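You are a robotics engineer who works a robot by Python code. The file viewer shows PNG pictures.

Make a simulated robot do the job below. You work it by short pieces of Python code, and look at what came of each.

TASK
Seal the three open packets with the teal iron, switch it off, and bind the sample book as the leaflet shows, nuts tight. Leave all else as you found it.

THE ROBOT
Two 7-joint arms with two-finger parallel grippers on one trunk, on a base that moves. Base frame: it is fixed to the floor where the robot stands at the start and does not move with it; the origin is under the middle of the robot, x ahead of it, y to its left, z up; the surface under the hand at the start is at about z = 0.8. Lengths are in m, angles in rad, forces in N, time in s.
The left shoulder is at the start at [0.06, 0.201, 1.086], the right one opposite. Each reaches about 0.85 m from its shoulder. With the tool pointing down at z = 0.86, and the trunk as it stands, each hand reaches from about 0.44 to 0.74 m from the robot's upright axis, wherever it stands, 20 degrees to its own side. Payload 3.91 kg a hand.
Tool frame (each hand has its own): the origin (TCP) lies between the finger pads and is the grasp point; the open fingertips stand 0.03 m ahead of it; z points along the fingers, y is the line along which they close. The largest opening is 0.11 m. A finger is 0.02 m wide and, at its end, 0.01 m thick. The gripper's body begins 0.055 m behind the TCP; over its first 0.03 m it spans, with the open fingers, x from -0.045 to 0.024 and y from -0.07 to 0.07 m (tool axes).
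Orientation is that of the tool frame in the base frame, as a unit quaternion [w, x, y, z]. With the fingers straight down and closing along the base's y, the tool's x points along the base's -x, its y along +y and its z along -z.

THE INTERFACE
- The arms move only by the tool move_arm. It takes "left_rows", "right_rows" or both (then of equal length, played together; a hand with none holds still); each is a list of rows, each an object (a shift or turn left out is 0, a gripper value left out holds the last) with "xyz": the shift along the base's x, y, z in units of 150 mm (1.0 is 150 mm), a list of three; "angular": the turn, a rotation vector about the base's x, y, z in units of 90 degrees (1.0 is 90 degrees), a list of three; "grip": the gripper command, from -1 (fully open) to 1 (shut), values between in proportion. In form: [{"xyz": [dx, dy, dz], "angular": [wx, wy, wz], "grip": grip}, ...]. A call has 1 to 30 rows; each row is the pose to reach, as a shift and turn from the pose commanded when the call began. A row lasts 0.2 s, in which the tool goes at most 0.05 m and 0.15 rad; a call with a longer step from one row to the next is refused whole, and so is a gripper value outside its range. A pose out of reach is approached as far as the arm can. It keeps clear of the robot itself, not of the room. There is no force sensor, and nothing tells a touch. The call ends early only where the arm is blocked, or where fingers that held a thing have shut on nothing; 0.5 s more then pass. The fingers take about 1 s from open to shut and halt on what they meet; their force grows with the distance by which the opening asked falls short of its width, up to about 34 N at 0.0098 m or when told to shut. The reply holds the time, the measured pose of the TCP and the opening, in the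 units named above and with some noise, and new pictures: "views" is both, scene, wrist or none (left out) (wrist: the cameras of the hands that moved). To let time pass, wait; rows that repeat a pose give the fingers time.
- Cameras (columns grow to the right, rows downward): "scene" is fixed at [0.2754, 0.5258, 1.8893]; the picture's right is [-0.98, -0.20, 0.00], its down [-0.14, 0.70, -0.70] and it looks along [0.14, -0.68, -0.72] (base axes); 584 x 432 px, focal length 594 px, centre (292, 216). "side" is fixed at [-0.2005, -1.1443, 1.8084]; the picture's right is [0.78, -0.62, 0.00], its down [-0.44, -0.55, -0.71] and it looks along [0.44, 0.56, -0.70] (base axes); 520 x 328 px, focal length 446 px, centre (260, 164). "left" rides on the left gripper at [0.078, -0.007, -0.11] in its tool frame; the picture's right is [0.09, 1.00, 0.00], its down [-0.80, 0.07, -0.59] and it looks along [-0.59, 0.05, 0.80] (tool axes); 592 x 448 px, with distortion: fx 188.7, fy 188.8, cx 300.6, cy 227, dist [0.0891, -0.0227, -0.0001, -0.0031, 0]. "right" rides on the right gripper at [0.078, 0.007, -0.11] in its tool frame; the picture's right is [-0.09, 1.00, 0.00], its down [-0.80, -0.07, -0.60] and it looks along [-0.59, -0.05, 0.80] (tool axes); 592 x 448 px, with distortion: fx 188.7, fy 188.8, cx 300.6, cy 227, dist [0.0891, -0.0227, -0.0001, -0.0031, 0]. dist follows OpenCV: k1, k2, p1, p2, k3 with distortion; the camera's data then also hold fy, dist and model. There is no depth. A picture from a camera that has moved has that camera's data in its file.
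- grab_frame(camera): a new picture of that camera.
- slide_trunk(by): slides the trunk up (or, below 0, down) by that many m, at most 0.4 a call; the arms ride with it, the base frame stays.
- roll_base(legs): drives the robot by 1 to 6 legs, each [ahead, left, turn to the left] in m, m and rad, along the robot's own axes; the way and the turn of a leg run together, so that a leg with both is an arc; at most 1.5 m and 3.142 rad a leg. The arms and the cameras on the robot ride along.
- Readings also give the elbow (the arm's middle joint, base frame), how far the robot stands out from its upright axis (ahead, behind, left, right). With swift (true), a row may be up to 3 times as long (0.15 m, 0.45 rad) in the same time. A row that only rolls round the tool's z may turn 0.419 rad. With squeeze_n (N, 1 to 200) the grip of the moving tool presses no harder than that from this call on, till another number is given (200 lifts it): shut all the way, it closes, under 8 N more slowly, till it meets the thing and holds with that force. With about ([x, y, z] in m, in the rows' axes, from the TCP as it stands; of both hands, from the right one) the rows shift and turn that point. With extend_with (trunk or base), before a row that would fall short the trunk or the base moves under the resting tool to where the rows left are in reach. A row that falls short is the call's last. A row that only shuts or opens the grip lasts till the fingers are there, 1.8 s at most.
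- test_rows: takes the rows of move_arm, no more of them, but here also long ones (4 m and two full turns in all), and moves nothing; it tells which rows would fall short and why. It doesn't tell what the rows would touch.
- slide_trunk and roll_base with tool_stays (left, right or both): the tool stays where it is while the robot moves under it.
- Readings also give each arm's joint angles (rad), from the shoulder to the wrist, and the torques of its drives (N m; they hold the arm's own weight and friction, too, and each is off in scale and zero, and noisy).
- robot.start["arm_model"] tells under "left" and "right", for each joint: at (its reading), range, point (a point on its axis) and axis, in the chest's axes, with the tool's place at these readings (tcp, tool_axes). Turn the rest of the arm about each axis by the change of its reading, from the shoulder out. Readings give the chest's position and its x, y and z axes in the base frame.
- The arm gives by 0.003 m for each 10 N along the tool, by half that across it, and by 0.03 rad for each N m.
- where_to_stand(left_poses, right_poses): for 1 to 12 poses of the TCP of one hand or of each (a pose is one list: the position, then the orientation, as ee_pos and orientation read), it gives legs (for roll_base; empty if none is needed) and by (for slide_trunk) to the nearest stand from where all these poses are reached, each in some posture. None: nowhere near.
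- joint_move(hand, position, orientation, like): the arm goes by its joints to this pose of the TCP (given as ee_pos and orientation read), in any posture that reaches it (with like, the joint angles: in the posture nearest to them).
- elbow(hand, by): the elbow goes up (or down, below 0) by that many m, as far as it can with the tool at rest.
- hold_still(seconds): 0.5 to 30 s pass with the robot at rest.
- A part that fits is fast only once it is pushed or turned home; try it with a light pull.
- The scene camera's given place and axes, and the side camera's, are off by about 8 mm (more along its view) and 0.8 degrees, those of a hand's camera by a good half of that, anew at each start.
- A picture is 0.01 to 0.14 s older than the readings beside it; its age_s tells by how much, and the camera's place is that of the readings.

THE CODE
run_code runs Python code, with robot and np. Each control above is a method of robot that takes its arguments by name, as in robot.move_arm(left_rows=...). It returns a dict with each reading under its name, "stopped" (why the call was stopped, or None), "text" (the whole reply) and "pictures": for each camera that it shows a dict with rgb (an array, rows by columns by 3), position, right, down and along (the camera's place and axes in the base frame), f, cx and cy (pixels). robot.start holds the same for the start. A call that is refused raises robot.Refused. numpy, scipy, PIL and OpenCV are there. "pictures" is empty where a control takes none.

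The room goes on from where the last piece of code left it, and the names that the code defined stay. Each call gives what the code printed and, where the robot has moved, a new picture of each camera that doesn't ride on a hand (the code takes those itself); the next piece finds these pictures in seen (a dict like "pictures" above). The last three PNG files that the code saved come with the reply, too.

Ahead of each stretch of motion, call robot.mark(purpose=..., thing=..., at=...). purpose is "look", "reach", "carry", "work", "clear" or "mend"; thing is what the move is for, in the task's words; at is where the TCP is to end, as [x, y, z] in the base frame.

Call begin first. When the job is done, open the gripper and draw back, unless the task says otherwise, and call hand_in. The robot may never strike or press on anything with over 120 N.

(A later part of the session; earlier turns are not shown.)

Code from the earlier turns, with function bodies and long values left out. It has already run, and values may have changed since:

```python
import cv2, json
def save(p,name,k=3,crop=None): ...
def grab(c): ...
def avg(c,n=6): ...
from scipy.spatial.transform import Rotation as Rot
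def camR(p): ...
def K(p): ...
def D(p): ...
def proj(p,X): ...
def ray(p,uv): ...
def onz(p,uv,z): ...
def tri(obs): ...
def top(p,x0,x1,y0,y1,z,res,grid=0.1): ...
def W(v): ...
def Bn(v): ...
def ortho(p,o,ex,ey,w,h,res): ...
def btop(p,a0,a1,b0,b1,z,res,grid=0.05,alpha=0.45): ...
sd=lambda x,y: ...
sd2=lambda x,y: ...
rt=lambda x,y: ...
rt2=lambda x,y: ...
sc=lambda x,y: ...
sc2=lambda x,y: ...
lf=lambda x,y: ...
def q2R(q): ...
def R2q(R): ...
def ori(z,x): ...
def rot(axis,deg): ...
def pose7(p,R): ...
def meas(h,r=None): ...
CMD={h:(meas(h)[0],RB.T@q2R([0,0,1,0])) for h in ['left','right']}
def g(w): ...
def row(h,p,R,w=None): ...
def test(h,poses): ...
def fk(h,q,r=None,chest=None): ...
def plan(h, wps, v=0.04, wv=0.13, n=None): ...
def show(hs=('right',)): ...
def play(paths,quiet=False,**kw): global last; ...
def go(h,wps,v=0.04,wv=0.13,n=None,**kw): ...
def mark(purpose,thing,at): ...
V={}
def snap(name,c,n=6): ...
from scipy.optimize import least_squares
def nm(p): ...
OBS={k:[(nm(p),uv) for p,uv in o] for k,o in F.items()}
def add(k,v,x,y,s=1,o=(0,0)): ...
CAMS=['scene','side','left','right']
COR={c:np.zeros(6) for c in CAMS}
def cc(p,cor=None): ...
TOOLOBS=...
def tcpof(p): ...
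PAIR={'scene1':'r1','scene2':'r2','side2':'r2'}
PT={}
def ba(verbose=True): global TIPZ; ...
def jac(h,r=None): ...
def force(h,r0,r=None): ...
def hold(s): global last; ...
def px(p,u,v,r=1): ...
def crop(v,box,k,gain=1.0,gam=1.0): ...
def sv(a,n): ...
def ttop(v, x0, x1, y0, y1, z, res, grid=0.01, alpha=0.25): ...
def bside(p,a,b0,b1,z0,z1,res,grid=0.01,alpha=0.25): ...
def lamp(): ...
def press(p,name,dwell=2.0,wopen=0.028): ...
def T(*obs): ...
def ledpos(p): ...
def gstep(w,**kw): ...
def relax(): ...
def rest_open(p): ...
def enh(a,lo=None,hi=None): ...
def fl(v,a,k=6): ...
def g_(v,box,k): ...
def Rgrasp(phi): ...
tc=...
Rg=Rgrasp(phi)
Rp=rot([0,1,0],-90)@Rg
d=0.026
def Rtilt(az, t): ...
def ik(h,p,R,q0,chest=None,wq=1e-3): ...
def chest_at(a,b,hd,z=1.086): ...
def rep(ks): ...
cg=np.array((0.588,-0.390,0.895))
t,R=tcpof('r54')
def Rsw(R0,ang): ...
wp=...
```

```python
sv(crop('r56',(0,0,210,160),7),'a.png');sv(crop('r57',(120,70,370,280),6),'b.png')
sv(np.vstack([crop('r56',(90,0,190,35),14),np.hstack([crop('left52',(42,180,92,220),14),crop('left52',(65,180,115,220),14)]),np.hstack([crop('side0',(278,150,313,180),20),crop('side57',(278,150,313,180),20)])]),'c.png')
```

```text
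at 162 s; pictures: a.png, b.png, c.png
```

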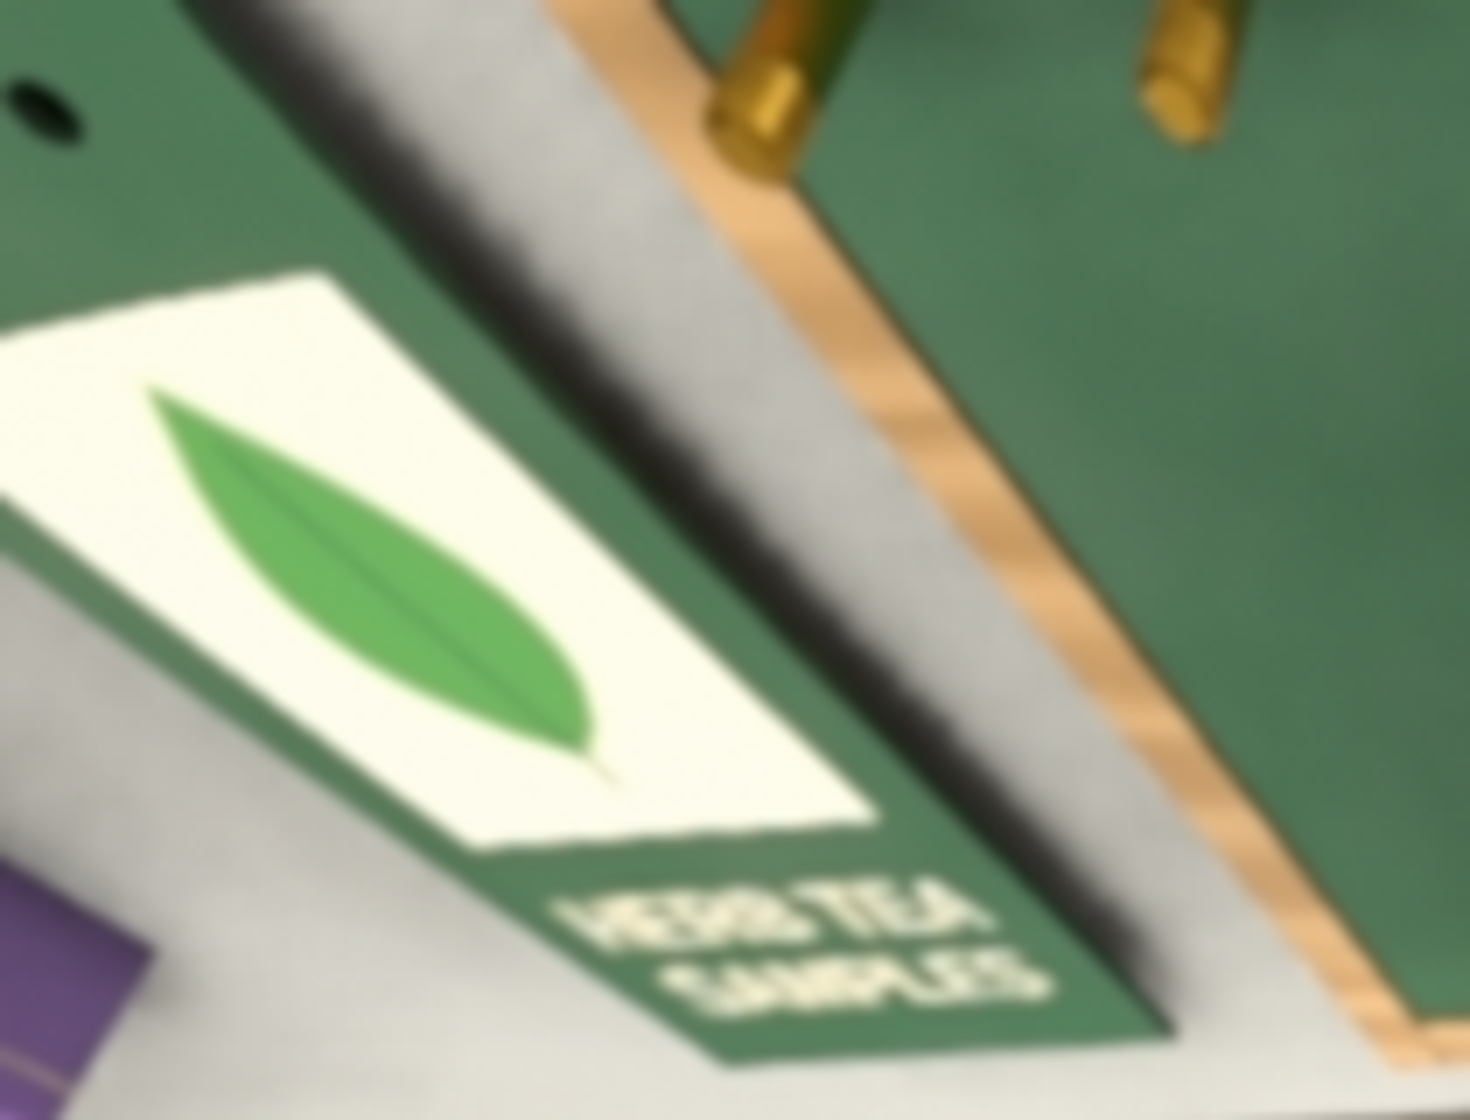

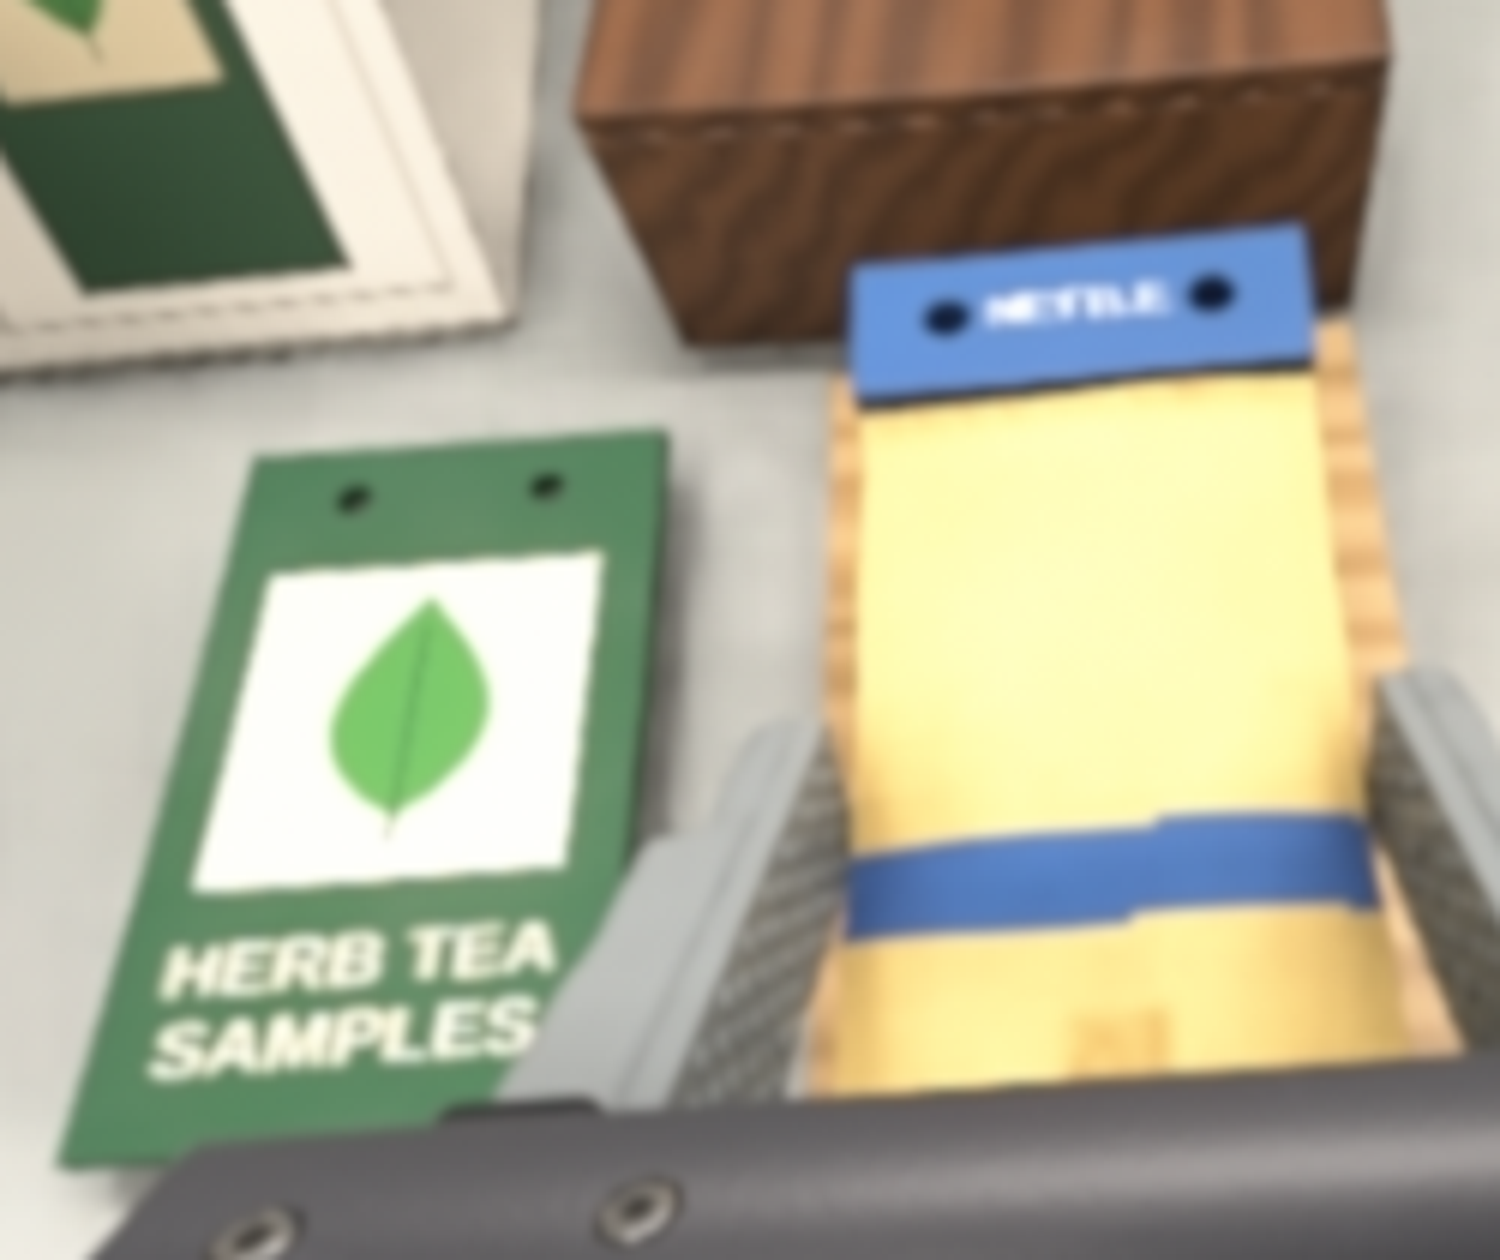

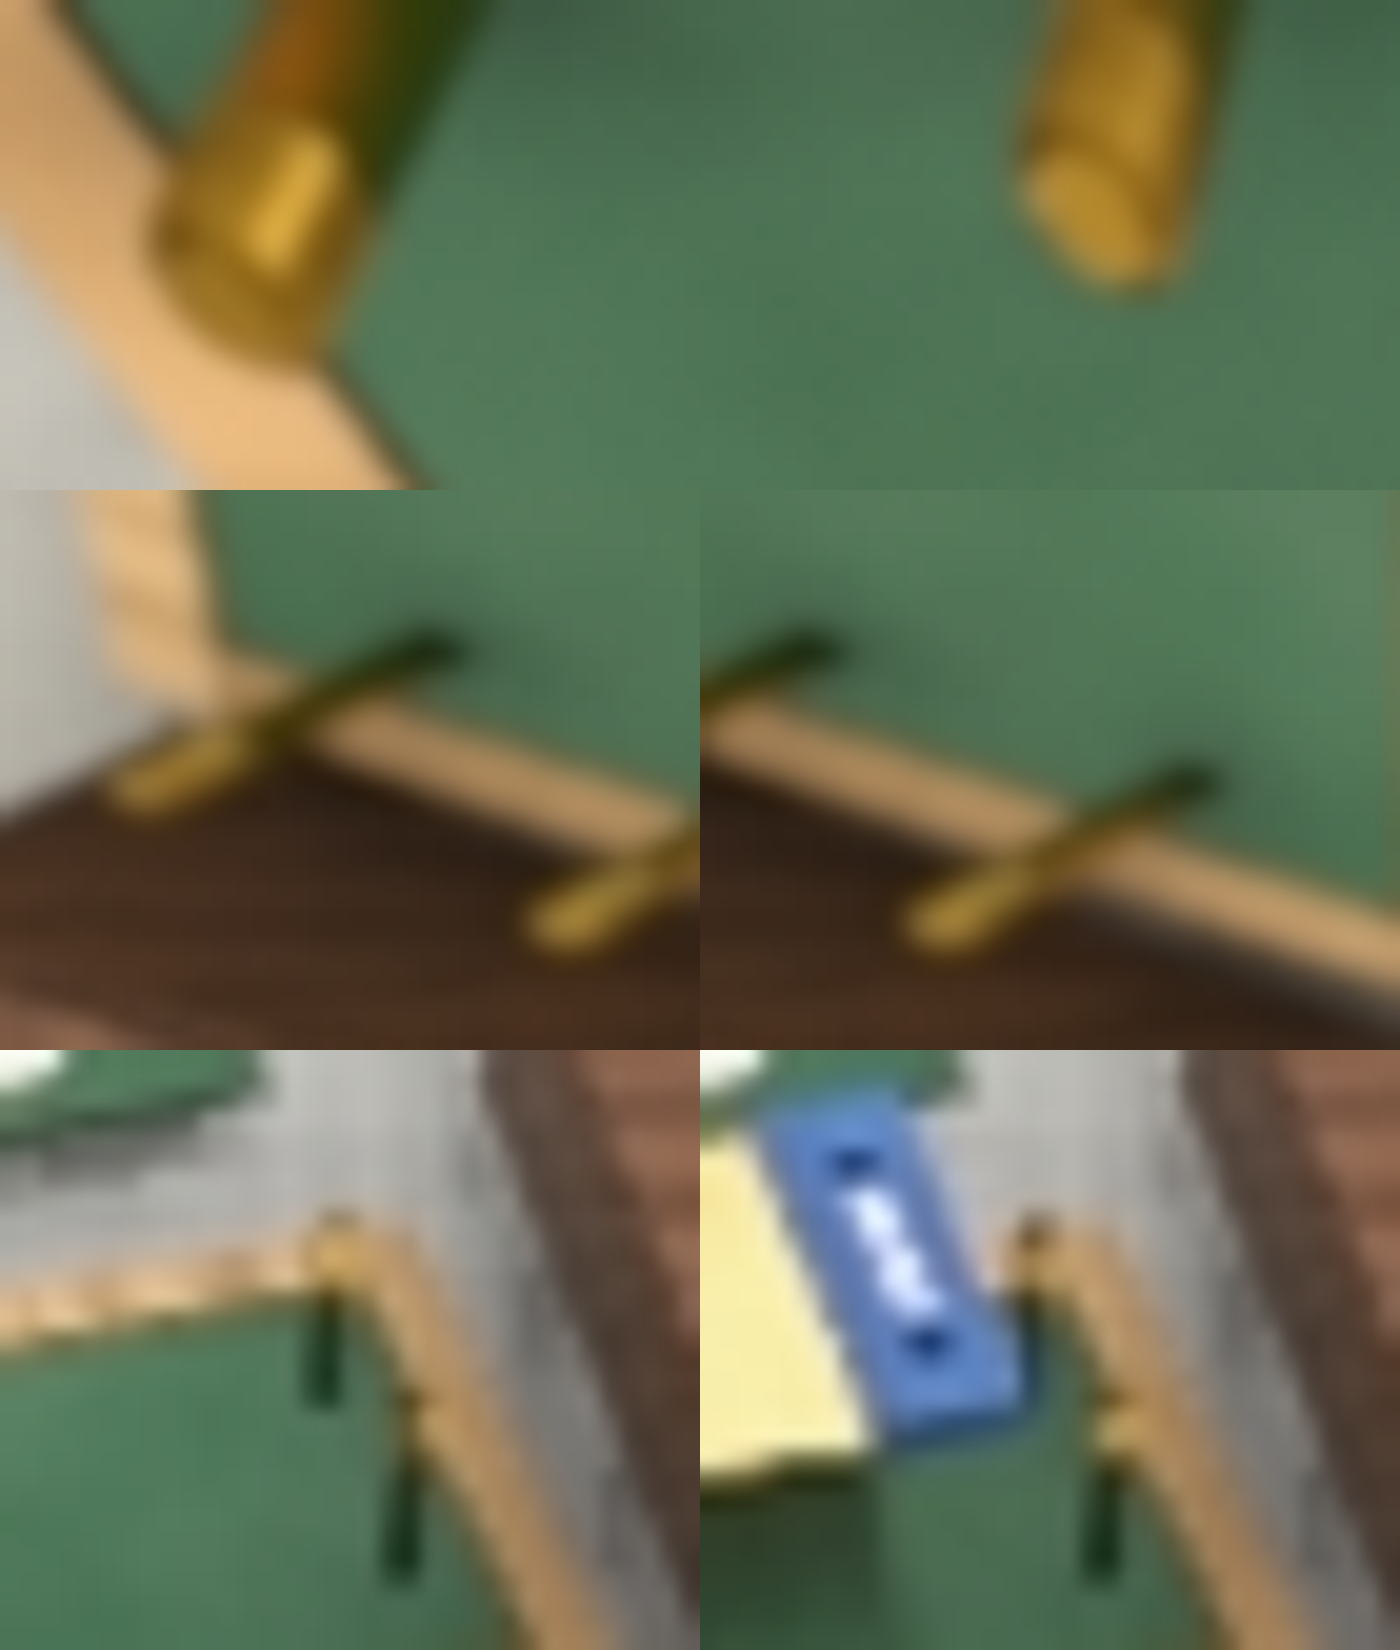

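```python
DV={}
def adj(p,d):
    R=camR(p);q=dict(p);q['position']=p['position']+R.T@d[:3];q['right'],q['down'],q['along']=Rot.from_rotvec(d[3:]).as_matrix()@R;return q
def cc(v,cor=None,dv=None):
    p=V[v];q=adj(p,(cor or COR)[p['cam']]);dv=DV if dv is None else dv
    return adj(q,dv[v]) if v in dv else q
def blob(v,uv,r=5,dark=True,ch=None):
    a=(np.asarray(V[v]['rgb'],float)/255)**2.2;a=a.mean(2) if ch is None else a[...,ch];uv=np.array(uv,float)
    for _ in range(6):
        y,x=np.mgrid[int(uv[1])-9:int(uv[1])+10,int(uv[0])-9:int(uv[0])+10];w=a[y.clip(0),x.clip(0)];rr=np.hypot(x+.5-uv[0],y+.5-uv[1])
        bg=np.median(w[(rr>r)&(rr<r+1.5)]);s=np.clip((bg-w if dark else w-bg),0,None)*np.clip(r+.5-rr,0,1);s=np.clip(s-0.25*s.max(),0,None)
        uv=np.array([(s*(x+.5)).sum(),(s*(y+.5)).sum()])/s.sum()
    return uv
def A_(v,s,o,dct):
    for k,(x,y) in dct.items(): add(k,v,x,y,s,o)
A_('r56',7,(0,0),{'lab f-':(322,269),'lab n-':(885,823),'lab n+':(472,851),'leaf tip':(143,381),'leaf base':(590,757),'cov n-':(1178,1040),'cov n+':(725,1068),'chole-':(45,112),'jig n+':(1392,1072),'lav':(157,955)})
A_('r56',14,(90,0),{'post+ t':(238,283),'post- t':(1095,218)})
A_('r53',6.5,(0,0),{'lab n-':(310,781),'leaf base':(43,734)})
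A_('r57',6,(120,70),{'lab f-':(604,551),'lab f+':(271,575),'lab n-':(565,867),'lab n+':(190,893),'leaf tip':(433,592),'leaf base':(392,820),'cov f-':(667,428),'cov f+':(254,455),'cov n+':(56,1163),'box t+':(573,117),'box t-':(1392,57),'box b+':(684,349),'leaf br':(516,320),'jig f+':(831,376),'jig f-':(1350,318)})
add('lav','r57',216,516,2.5)
A_('left57',7,(0,80),{'box t-':(186,914),'cov n-':(1052,537),'cov f-':(1010,980),'lab n-':(1077,722),'lab f-':(1052,920),'jig n+':(875,408),'jig f+':(868,962),'box b+':(1034,1056),'post+ b':(702,845)})
A_('scene53',12,(215,215),{'lab f-':(487,562),'lab f+':(273,786),'lab n+':(571,962),'leaf tip':(415,694),'box t+':(218,263),'box b+':(243,432)})
A_('left52',14,(42,180-35),{'post- t':(140,793),'post- b':(437,650),'post+ t':(562,929)});add('post+ b','left52',1192-700,778-490,14,(65,180))
for k in ['post- t','post+ t','post- b','post+ b']: OBS[k]=[e for e in OBS[k] if e[0] not in('left0','right0')]
for k in ['cov n+','jig n+']: OBS[k]=[e for e in OBS[k] if e[0]!='right0']
add('post+ t','side57',1035-700,1232-1050,20,(278,150));add('post- t','side57',1115-700,1402-1050,20,(278,150))
# the left camera has not moved: compare its frames
def shift(v1,v2,box):
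    f=lambda v:cv2.GaussianBlur(np.asarray(V[v]['rgb'],np.float32).mean(2),(0,0),0.7)[box[1]:box[3],box[0]:box[2]]
    M=np.eye(2,3,dtype=np.float32);return cv2.findTransformECC(f(v1),f(v2),M,cv2.MOTION_TRANSLATION,(3,100,1e-6))[1][:,2]
for v in ['left52','left57']: print(v,shift('left0',v,(140,150,185,225)),shift('left0',v,(25,225,100,290)))
for v,k,uv,r_ in [('r57','bh+',(277.8,123),5),('r57','bh-',(321.9,118.8),5),('left57','bh-',(36.5,191),3.5),('left57','bh+',(69.4,202.7),3.5),('side57','bh+',(285.7,155.6),1.6),('side57','bh-',(289.4,164.6),1.6),('r57','chole+',(178.9,153),4),('r57','chole-',(211,151),4),('left57','chole-',(157.3,220.7),3),('scene53','chole+',(235.2,272.9),2.5)]:
    u=blob(v,uv,r_,ch=2 if k[0]=='b' else 1);print(v,k,u);add(k,v,*u)
```

```text
left52 [-0.2023  0.3181] [-0.1259  0.354 ]
left57 [0.0138 0.0101] [0.201  0.1586]
r57 bh+ [277.8312 123.0434]
r57 bh- [321.9146 118.9388]
left57 bh- [ 36.6349 191.2356]
left57 bh+ [ 69.536  202.7165]
side57 bh+ [285.7241 155.7005]
side57 bh- [289.4201 164.6676]
r57 chole+ [178.9414 153.2013]
r57 chole- [211.0865 151.0617]
left57 chole- [157.3556 220.7497]
scene53 chole+ [235.4053 272.9911]
at 162 s; pictures: none, as the robot has not moved
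```

```python
from scipy.sparse import lil_matrix
def ba2():
    global TIPZ
    ks=[k for k in OBS if len(OBS[k])>=2];idx={k:i for i,k in enumerate(ks)}
    byv={}
    for i,k in enumerate(ks):
        for v,uv in OBS[k]: byv.setdefault(v,[]).append((i,uv))
    hv=[v for v in byv if V[v]['cam'] in('left','right')];n0=25+6*len(hv)
    x0=np.concatenate([COR[c] for c in CAMS]+[[0.0]]+[DV.get(v,np.zeros(6)) for v in hv]+[tri([(cc(v),uv) for v,uv in OBS[k]])[0] for k in ks])
    byv={v:([i for i,_ in l],np.array([u for _,u in l]),np.array([[0.2 if ('hole' in ks[i] or ks[i][1:2]=='h') else 0.4] for i,_ in l])) for v,l in byv.items()}
    def res(x):
        cor={c:x[6*i:6*i+6] for i,c in enumerate(CAMS)};dv={v:x[25+6*i:31+6*i] for i,v in enumerate(hv)};X=x[n0:].reshape(-1,3);out=[]
        for c in CAMS: out.append(cor[c]/((1 if c in('scene','side') else 0.55)*np.array([.006,.006,.010,.009,.009,.009])))
        out.append([x[24]/0.003]);out.append((x[25:n0].reshape(-1,6)/np.array([.0007]*3+[.002]*3)).ravel())
        for v,(ii,uv,sg) in byv.items(): out.append(((proj(cc(v,cor,dv),X[ii])-uv)/sg).ravel())
        for v,h,Xt,uv in TOOLOBS:
            t,R=tcpof(PAIR.get(v,v));out.append((proj(cc(v,cor,{}),W(t+R@(np.array(Xt)+[0,0,x[24]])))-uv)/0.9)
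        P_=lambda k:X[idx[k]]
        out.append(np.concatenate([(P_('post+ t')-P_('post+ b'))[:2],(P_('post- t')-P_('post- b'))[:2],(P_('post+ t')-P_('post- t'))[2:],(P_('post+ b')-P_('post- b'))[2:]])/0.0002)
        zs=np.array([P_(k)[2] for k in ks if k[:3] in('cov','lab','cho') or k in('leaf tip','leaf base')]);out.append((zs-zs.mean())/0.0004)
        return np.concatenate(out)
    s=least_squares(res,x0,loss='soft_l1',x_scale=0.001,max_nfev=25)
    for i,c in enumerate(CAMS): COR[c]=s.x[6*i:6*i+6];print(c,np.round(COR[c][:3]*1000,1),np.round(np.degrees(COR[c][3:]),2))
    for i,v in enumerate(hv): DV[v]=s.x[25+6*i:31+6*i]
    TIPZ=0.03+s.x[24];print('tip z',TIPZ,'rms',np.sqrt(np.mean(s.fun**2)))
    for k,X in zip(ks,s.x[n0:].reshape(-1,3)): PT[k]=Bn(X)
ba2()
rep(['post- t','post+ t','post- b','post+ b','bh+','bh-','chole+','chole-','jig f+','jig f-','lab f-','lab n-','lab n+','leaf tip','leaf base','cov n-','cov n+','cov f-','cov f+','box t+','box t-','box b+','lav'])
for v in ['r53','r56','r57','left57','left52']: print(v,np.round(DV[v][:3]*1000,1),np.round(np.degrees(DV[v][3:]),2))
print('spacing',np.linalg.norm(PT['bh+']-PT['bh-']),np.linalg.norm(PT['post+ t']-PT['post- t']),np.linalg.norm(PT['chole+']-PT['chole-']))
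zt=PT['post+ t'][2]
sv(np.vstack([btop(cc('r56'),0.64,0.662,-0.23,-0.16,zt,0.00005,0.005,0.2),btop(cc('r57'),0.61,0.632,-0.23,-0.16,PT['bh+'][2],0.00005,0.005,0.2),btop(cc('r57'),0.64,0.662,-0.095,-0.025,PT['chole+'][2],0.00005,0.005,0.2)]),'a.png')
```

```text
scene [-1.2 -2.3  5.6] [-0.13 -0.    0.17]
side [ 7.6 -9.1 -5. ] [ 0.09 -0.1  -0.25]
left [1.9 2.  1.7] [-0.11 -0.02 -0.16]
right [-2.9  5.2  6.9] [-0.28 -0.03 -0.01]
tip z 0.027178831877923762 rms 0.8929248390255018
post- t  [ 0.6503 -0.216   0.85  ] r53(-0.3,0.4) scene53(0.1,1.3) r56(0.3,-0.9) left52(0.1,-0.4) side57(0.0,-0.1)
post+ t  [ 0.6505 -0.1762  0.85  ] scene53(-0.2,0.1) r56(-0.0,0.4) left52(-0.1,-0.2) side57(0.1,-0.3)
post- b  [ 0.6504 -0.2159  0.8124] side0(0.1,-0.2) r53(0.1,0.1) left52(-0.0,0.1)
post+ b  [ 0.6504 -0.1761  0.8125] side0(0.2,-0.2) r53(-0.0,-0.5) scene53(0.2,-0.3) left57(0.1,-0.3) left52(-0.0,0.4)
bh+      [ 0.6193 -0.1757  0.8703] r57(0.0,-0.0) left57(0.0,0.0) side57(-0.2,0.0)
bh-      [ 0.6194 -0.2158  0.8697] r57(-0.0,0.0) left57(-0.0,0.1) side57(-0.0,0.0)
chole+   [ 0.6497 -0.0403  0.8141] r57(0.0,0.0) scene53(-0.0,0.1)
chole-   [ 0.6502 -0.0803  0.8138] r56(-0.1,0.1) r57(0.2,-0.1) left57(0.1,-0.1)
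jig f+   [ 0.6749 -0.1391  0.8126] side0(0.6,-0.1) left0(0.1,-0.0) scene53(-0.1,-0.2) r57(-0.2,0.5) left57(-0.6,0.0)
jig f-   [ 0.6767 -0.2517  0.8129] side0(0.3,-0.4) left0(-0.0,-0.1) r57(0.0,0.1)
lab f-   [ 0.6319 -0.0942  0.8142] r56(0.0,-0.1) r57(0.1,0.0) left57(0.2,0.1) scene53(0.3,0.2)
lab n-   [ 0.5605 -0.0939  0.8143] r56(0.1,-0.2) r53(0.2,-0.2) r57(-0.2,-0.2) left57(0.4,-0.0)
lab n+   [ 0.5605 -0.0265  0.8141] r56(0.3,-0.4) r57(-0.2,-0.0) scene53(-0.3,0.0)
leaf tip [ 0.6243 -0.0602  0.814 ] r56(0.1,-0.1) r57(-0.1,0.2) scene53(-0.2,-0.2)
leaf base [ 0.5734 -0.0602  0.8137] r56(-0.1,0.1) r53(0.2,0.1) r57(-0.1,-0.3)
cov n-   [ 0.5121 -0.1042  0.8135] side0(-0.5,0.4) left0(-0.0,-0.2) right0(-0.1,0.6) r53(-0.0,0.3) r56(-0.4,0.1) left57(-0.2,0.1)
cov n+   [ 0.5123 -0.017   0.814 ] left0(-0.1,0.7) r53(-0.0,-0.2) r56(0.3,-0.1) r57(-0.1,0.1)
cov f-   [ 0.6632 -0.104   0.8137] side0(-0.0,0.3) left0(-0.3,0.9) scene53(0.1,0.2) r57(-0.4,0.3) left57(-0.6,0.5)
cov f+   [ 0.6637 -0.0166  0.8138] side0(0.5,-0.5) scene53(0.3,-0.2) r57(-0.1,0.1)
box t+   [ 0.7026 -0.1001  0.8506] r57(0.0,-0.1) scene53(0.0,0.1)
box t-   [ 0.6957 -0.2562  0.8499] r57(0.0,-0.0) left57(0.0,-0.0)
box b+   [ 0.701  -0.1005  0.8012] r57(-0.0,-0.2) left57(0.1,-0.8) scene53(-0.0,-0.0)
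lav      [0.5632 0.0103 0.8427] r56(-0.4,4.8) r57(0.3,0.2)
r53 [ 0.  -0.3  0.6] [-0.03 -0.08  0.03]
r56 [ 0.6 -0.1 -0.5] [-0.04 -0.03  0.06]
r57 [0.1 0.1 0.2] [ 0.01  0.   -0.02]
left57 [0.  0.1 0. ] [-0.03 -0.01  0.05]
left52 [ 0.  -0.2  0.1] [-0.02 -0.02 -0.04]
spacing 0.04016134563499189 0.039797430407712706 0.04007664762227879
at 162 s; pictures: a.png
```

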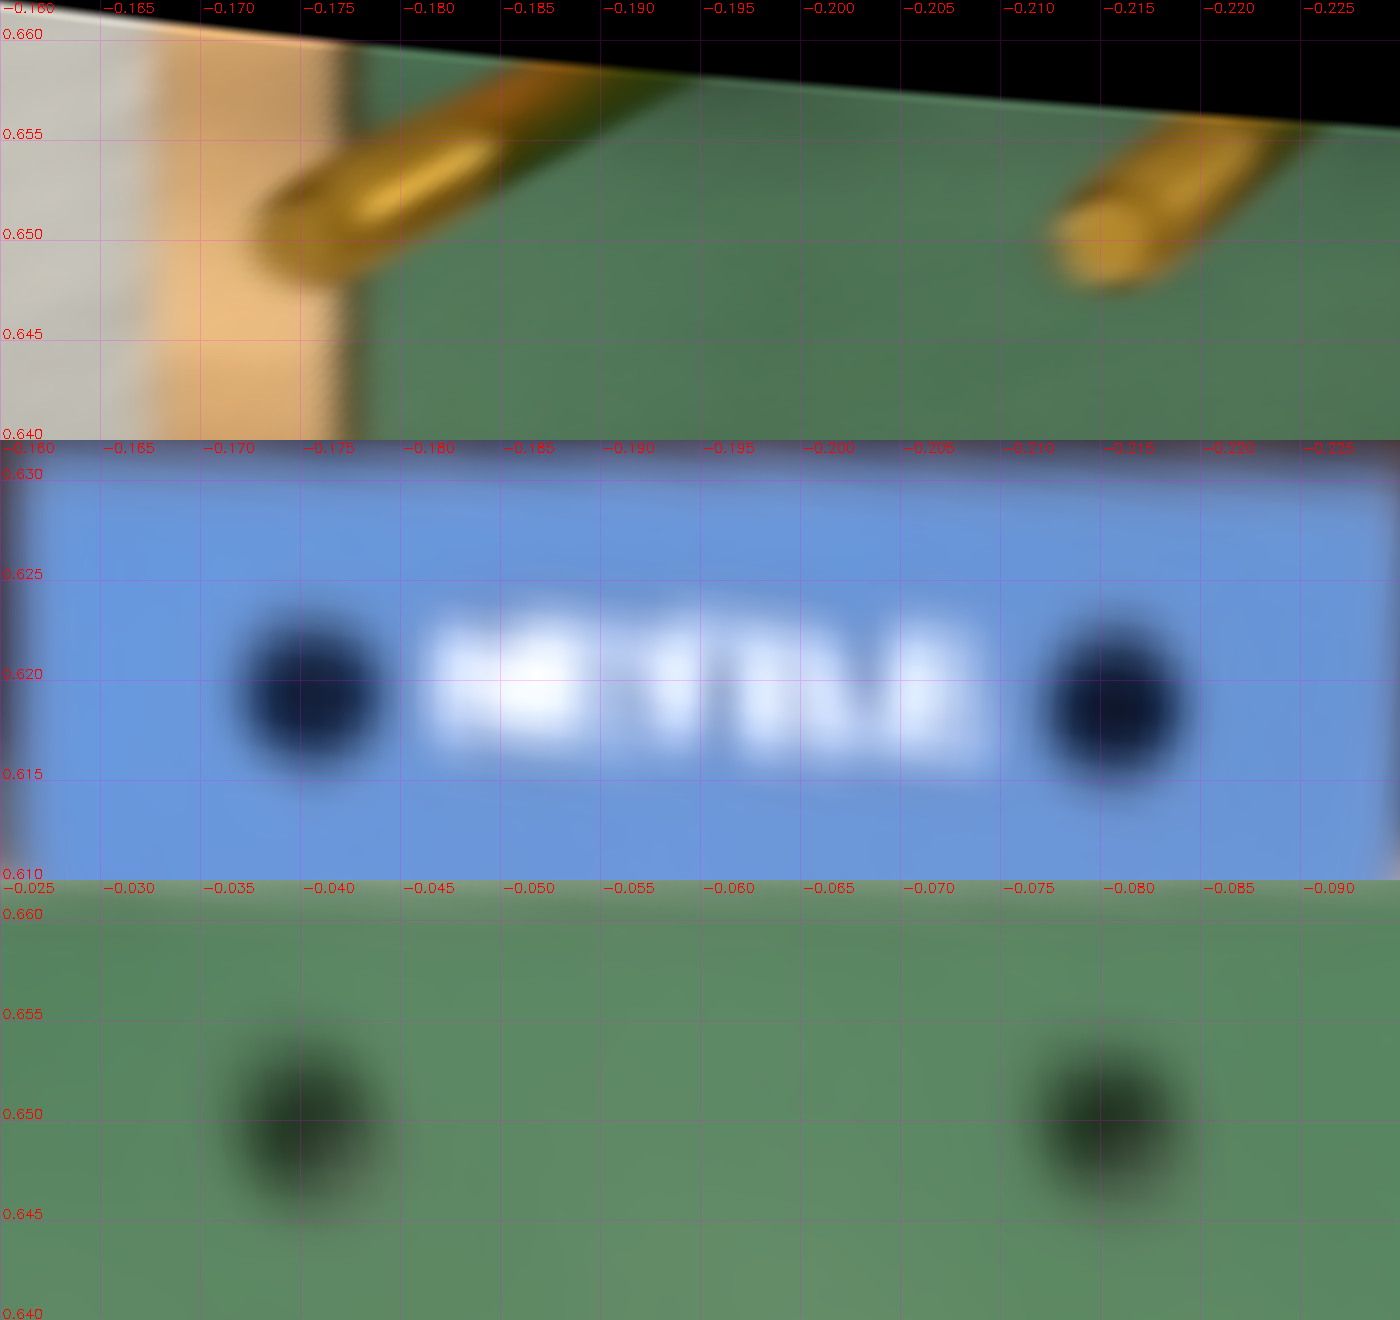

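```python
del OBS['lav']
def patch(p,c,ex,ey,half,res=0.0004):
    n=int(half/res);u,w=np.meshgrid(np.arange(-n,n+1)*res,np.arange(-n,n+1)*res)
    m=proj(p,W(np.array(c)+u[...,None]*np.array(ex)+w[...,None]*np.array(ey)))
    ok=(m[...,0].min()>1)&(m[...,1].min()>1)&(m[...,0].max()<p['rgb'].shape[1]-1)&(m[...,1].max()<p['rgb'].shape[0]-1)
    m=(m-.5).astype(np.float32);return cv2.remap(np.asarray(p['rgb'],np.float32),m[...,0],m[...,1],cv2.INTER_CUBIC),ok
def match(pr,pn,c,ex=(1,0,0),ey=(0,1,0),half=0.008,srch=0.005,res=0.0004):
    t,o1=patch(pr,c,ex,ey,half,res);s,o2=patch(pn,c,ex,ey,half+srch,res)
    if not(o1 and o2): return None,0
    r=cv2.matchTemplate(s,t,cv2.TM_CCOEFF_NORMED);y,x=np.unravel_index(r.argmax(),r.shape)
    if min(x,y)==0 or max(x,y)==r.shape[0]-1: return None,0
    f=lambda a,b,c_:0.5*(a-c_)/(a-2*b+c_)
    n=(r.shape[0]-1)/2;dx=(x+f(*r[y,x-1:x+2])-n)*res;dy=(y+f(*r[y-1:y+2,x])-n)*res
    return proj(pn,W(np.array(c)+dx*np.array(ex)+dy*np.array(ey))),r.max()
bt=(PT['box t-']-PT['box t+']);bt/=np.linalg.norm(bt)
LM=[(PT[k],(1,0,0),(0,1,0),0.008) for k in ['chole+','chole-','lab f-','lab f+','lab n-','lab n+','leaf tip','leaf base']]
LM+=[(PT['box t+']+bt*s-[0,0,0.018],bt,(0,0,1),0.012) for s in (0.018,0.045,0.08,0.11,0.138)]
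LM+=[(PT[k],(1,0,0),(0,1,0),0.007) for k in ['box t+','box t-','blkO +n','blkO +f','blkO -n']]+[(PT['blkO +n']-[0.0603,0,0],(1,0,0),(0,1,0),0.007),(PT['blkO +f']-[0.0603,0,0],(1,0,0),(0,1,0),0.007)]
def refine(v,ref,lms=None,thr=0.9,verbose=True):
    DV.pop(v,None);pn=cc(v);pr=cc(ref);X=[];U=[]
    for c,ex,ey,h in (lms or LM):
        u,s=match(pr,pn,c,ex,ey,h)
        if s>thr: X.append(W(c));U.append(u)
    X=np.array(X);U=np.array(U)
    f=lambda d_:np.concatenate([((proj(adj(pn,d_),X)-U)/0.2).ravel(),d_/np.array([.001]*3+[.002]*3)])
    s=least_squares(f,np.zeros(6),loss='soft_l1',x_scale=1e-3);DV[v]=s.x
    if verbose: print(v,'n',len(X),'d',np.round(s.x[:3]*1000,1),np.round(np.degrees(s.x[3:]),2),'res px',np.round(np.median(np.abs(s.fun[:-6]))*0.2,2))
def incam(v,X): p=cc(v);return (W(X)-p['position'])@camR(p).T
def fromcam(v,c): p=cc(v);return Bn(c@camR(p)+p['position'])
POST=np.array([[0.6504,-0.1761,0.850],[0.6504,-0.2161,0.850]])
HC=incam('r57',np.array([PT['bh+'],PT['bh-']]))
def holes(n,ch=2,ref='r57'):
    snap('r'+n,'right',6);snap('left'+n,'left',6);snap('side'+n,'side',4);refine('r'+n,ref);refine('left'+n,'left57')
    H=fromcam('r'+n,HC);out=[]
    for h in H:
        pr=proj(cc('r'+n),W(h));ur=blob('r'+n,pr,5,ch=ch);ul=blob('left'+n,proj(cc('left'+n),W(h)),3.5,ch=ch)
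        X,e=tri([(cc('r'+n),ur),(cc('left'+n),ul)]);out.append(Bn(X));print('  slip px',np.round(ur-pr,2))
    print('holes-posts mm (rigid)',np.round((H-POST)*1000,1).tolist(),'(stereo)',np.round((np.array(out)-POST)*1000,1).tolist());return H
p=CMD['right'][0]
r=go('right',[(p+[0.022,-0.0003,-0.003],Rp),(p+[0.031,-0.0003,-0.0095],Rp)],v=0.009)
H=holes('58')
sv(crop('left58',(20,150,130,240),12),'c.png')
```

```text
right t 163.5 p [ 0.5512 -0.1942  0.872 ] err mm [2.3 1.6 1.7] rot err deg [-0.02  0.05  0.18] w 0.0686 
  q [0.768, 0.707, 0.124, 2.342, -0.065, -1.089, 2.714] tau [-2.7, -12.79, 1.85, 0.33, -0.35, -0.82, 0.04] chest z 1.0871
r58 n 15 d [-0.1  0.7 -0.1] [-0.09  0.06  0.01] res px 0.14
left58 n 12 d [0.1 0.  0.1] [-0.02 -0.03  0.04] res px 0.04
  slip px [-0.08  0.08]
  slip px [-0.02 -0.01]
holes-posts mm (rigid) [[0.2, 1.7, 12.7], [0.4, 1.5, 12.2]] (stereo) [[0.5, 1.8, 12.4], [0.8, 1.5, 11.8]]
at 164 s; pictures: scene, side, c.png
```

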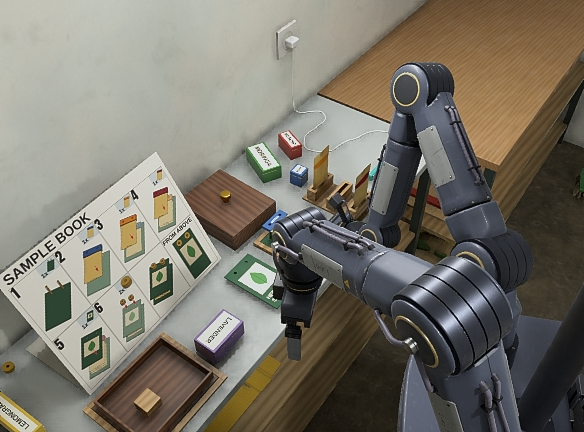

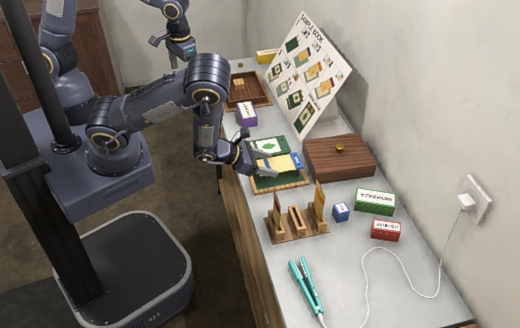

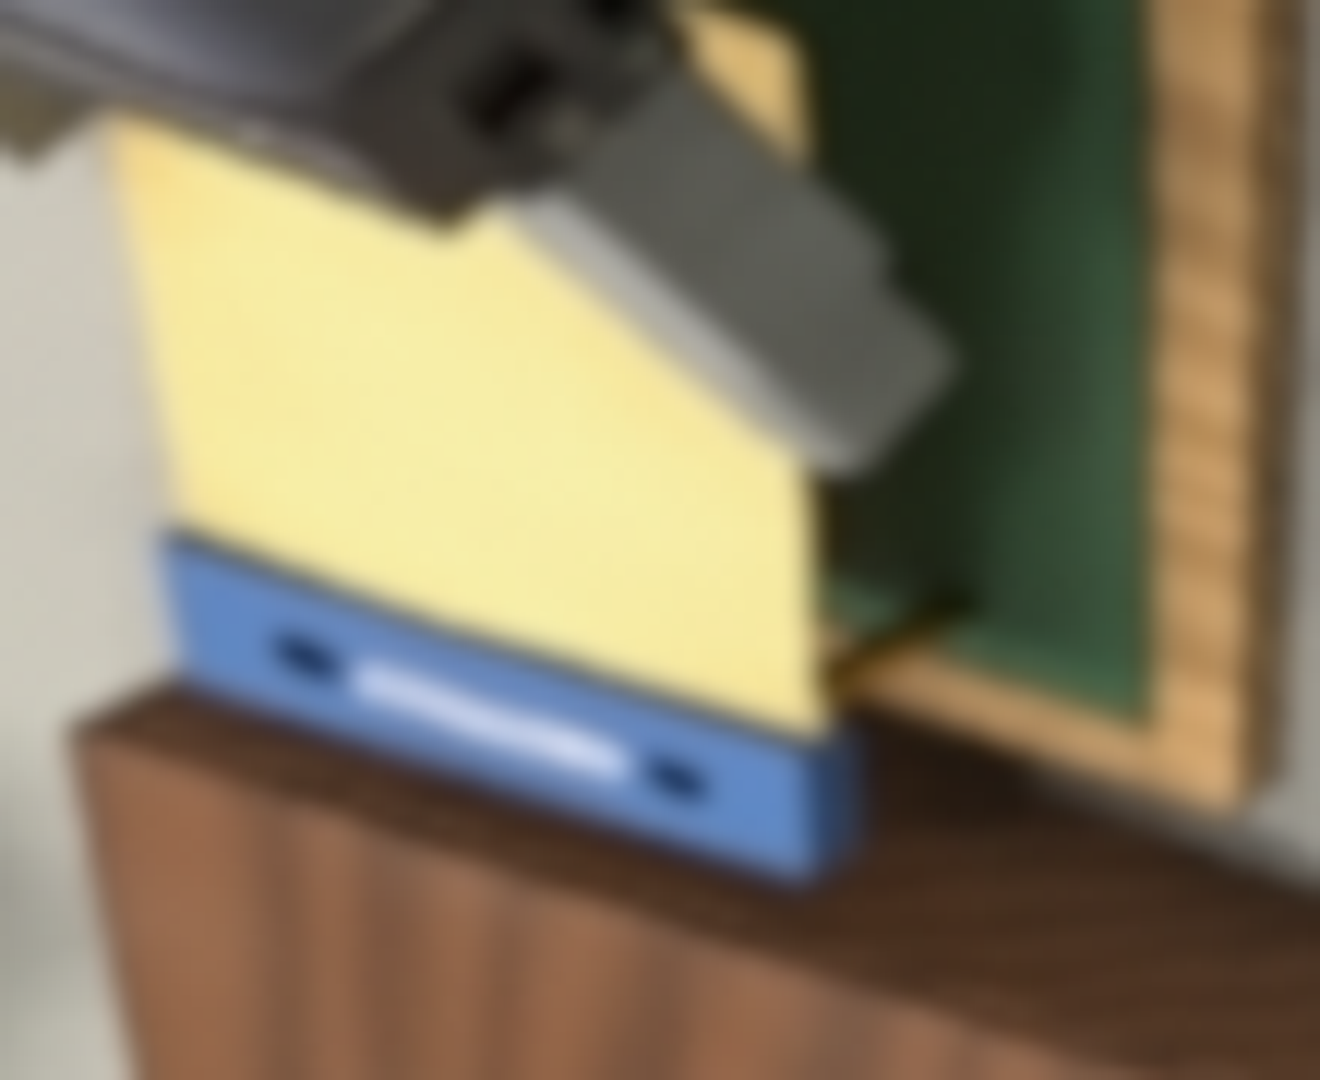

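```python
p=CMD['right'][0]
r=go('right',[(p+[-0.0004,-0.0017,-0.003],Rp)],n=2)
H=holes('59')
```

```text
right t 164.2 p [ 0.55   -0.1971  0.8682] err mm [1.5 0.4 0.9] rot err deg [ 0.1  -0.25  0.06] w 0.0686 
  q [0.778, 0.721, 0.12, 2.335, -0.082, -1.098, 2.717] tau [-2.48, -12.44, 1.63, -0.09, -0.41, -0.95, 0.1] chest z 1.0871
r59 n 15 d [-0.1  0.7 -0.7] [-0.02  0.07  0.05] res px 0.11
left59 n 12 d [ 0.2 -0.   0.1] [-0.   -0.01  0.03] res px 0.04
  slip px [-0.08  0.06]
  slip px [-0.04 -0.02]
holes-posts mm (rigid) [[-0.3, -0.9, 8.5], [-0.2, -1.1, 8.0]] (stereo) [[-0.1, -0.8, 8.3], [0.4, -1.1, 7.6]]
at 164 s; pictures: scene, side
```

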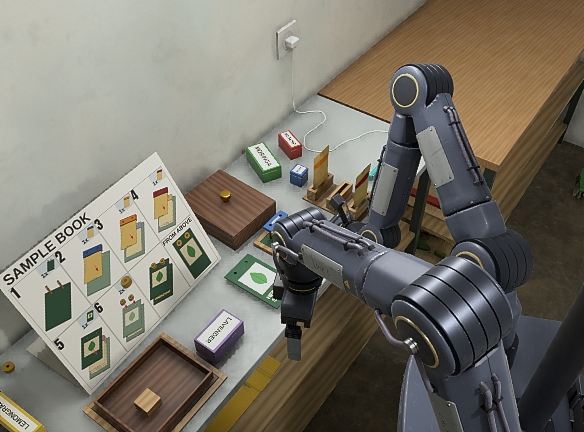

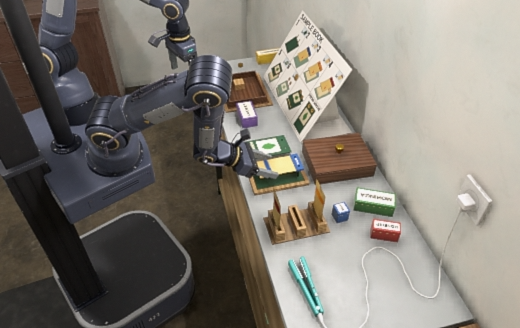

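```python
p=CMD['right'][0]
r=play({'right':[(p+[0,0.0008,0],Rp,0.055),(p+[0,0.0008,-0.002],Rp,0.055),(p+[0,0.0008,-0.0045],Rp,0.055)]})
H=holes('60')
sv(np.vstack([crop(v,(255,100,345,145),14) for v in ['r59','r60']]),'a.png')
```

```text
right t 165.3 p [ 0.5492 -0.195   0.8636] err mm [0.7 1.7 0.8] rot err deg [ 0.1  -0.25  0.06] w 0.0686 
  q [0.78, 0.742, 0.119, 2.332, -0.086, -1.114, 2.716] tau [-2.48, -12.42, 1.66, 0.09, -0.43, -0.86, 0.06] chest z 1.0871
r60 n 15 d [ 0.1  0.6 -1.1] [-0.07  0.06  0.11] res px 0.1
left60 n 12 d [ 0.2 -0.   0. ] [-0.01 -0.02  0.03] res px 0.05
  slip px [-0.09  0.08]
  slip px [-0.04 -0.03]
holes-posts mm (rigid) [[-1.1, -0.1, 3.9], [-1.0, -0.2, 3.4]] (stereo) [[-1.5, -0.0, 4.1], [-1.0, -0.2, 3.5]]
at 165 s; pictures: scene, side, a.png
```

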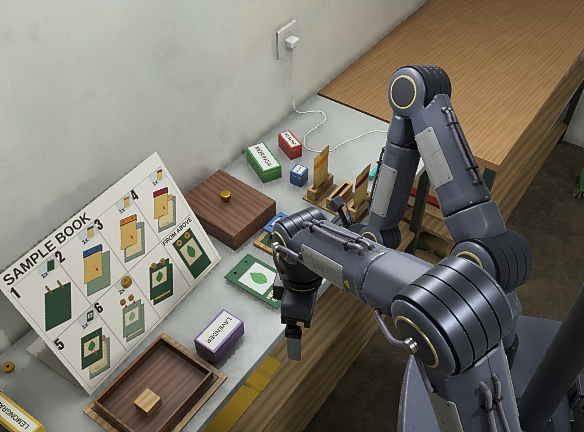

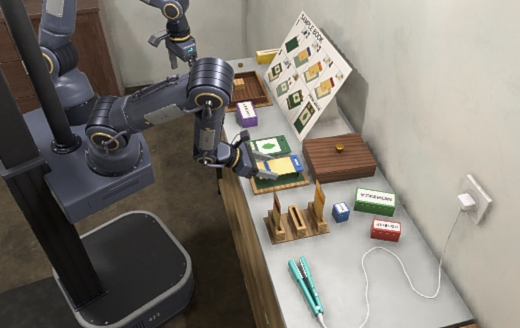

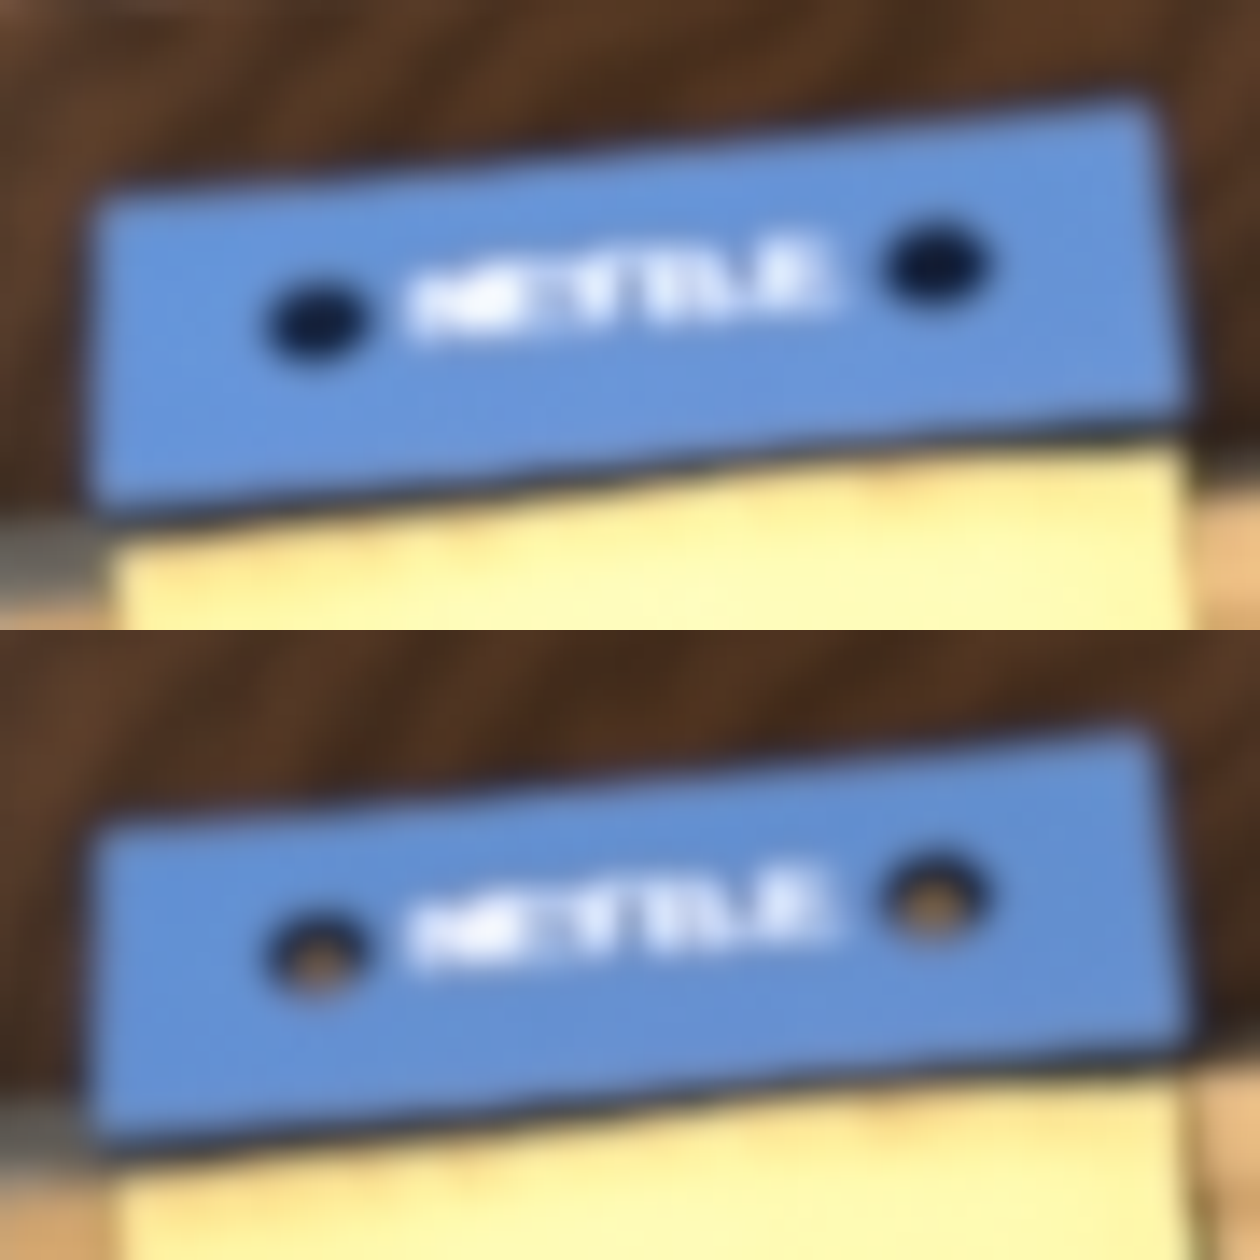

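```python
def lower(H,dz,tilt,da=0.0008,db=0.0,v=0.007):
    p,R=CMD['right'];t,Rm_=meas('right');arm=H.mean(0)-t
    R2=rot([0,1,0],tilt)@R;p2=p+arm-rot([0,1,0],tilt)@arm+[da,db,-dz]
    return go('right',[(p+[da,db,-0.005],R),(p2,R2)],v=v)
r=lower(H,0.0275,3)
snap('r61','right',4);refine('r61','r57');print(np.round((fromcam('r61',HC)-POST)*1000,1));snap('left61','left',4)
sv(crop('r61',(235,60,365,200),8),'a.png');sv(crop('left61',(20,130,140,240),10),'c.png')
```

```text
right t 166.4 p [ 0.5498 -0.1973  0.8416] err mm [-0.2 -0.6  1.1] rot err deg [-0.09  0.07  0.09] w 0.0686 
  q [0.78, 0.785, 0.11, 2.292, -0.07, -1.066, 2.705] tau [-2.35, -12.71, 1.74, 0.85, -0.22, -0.47, 0.12] chest z 1.0871
r61 n 16 d [ 0.3 -0.1 -0.3] [ 0.1  -0.07  0.07] res px 0.16
[[ -0.8  -0.4 -23.5]
 [ -0.7  -0.6 -23.8]]
at 166 s; pictures: scene, side, a.png, c.png
```

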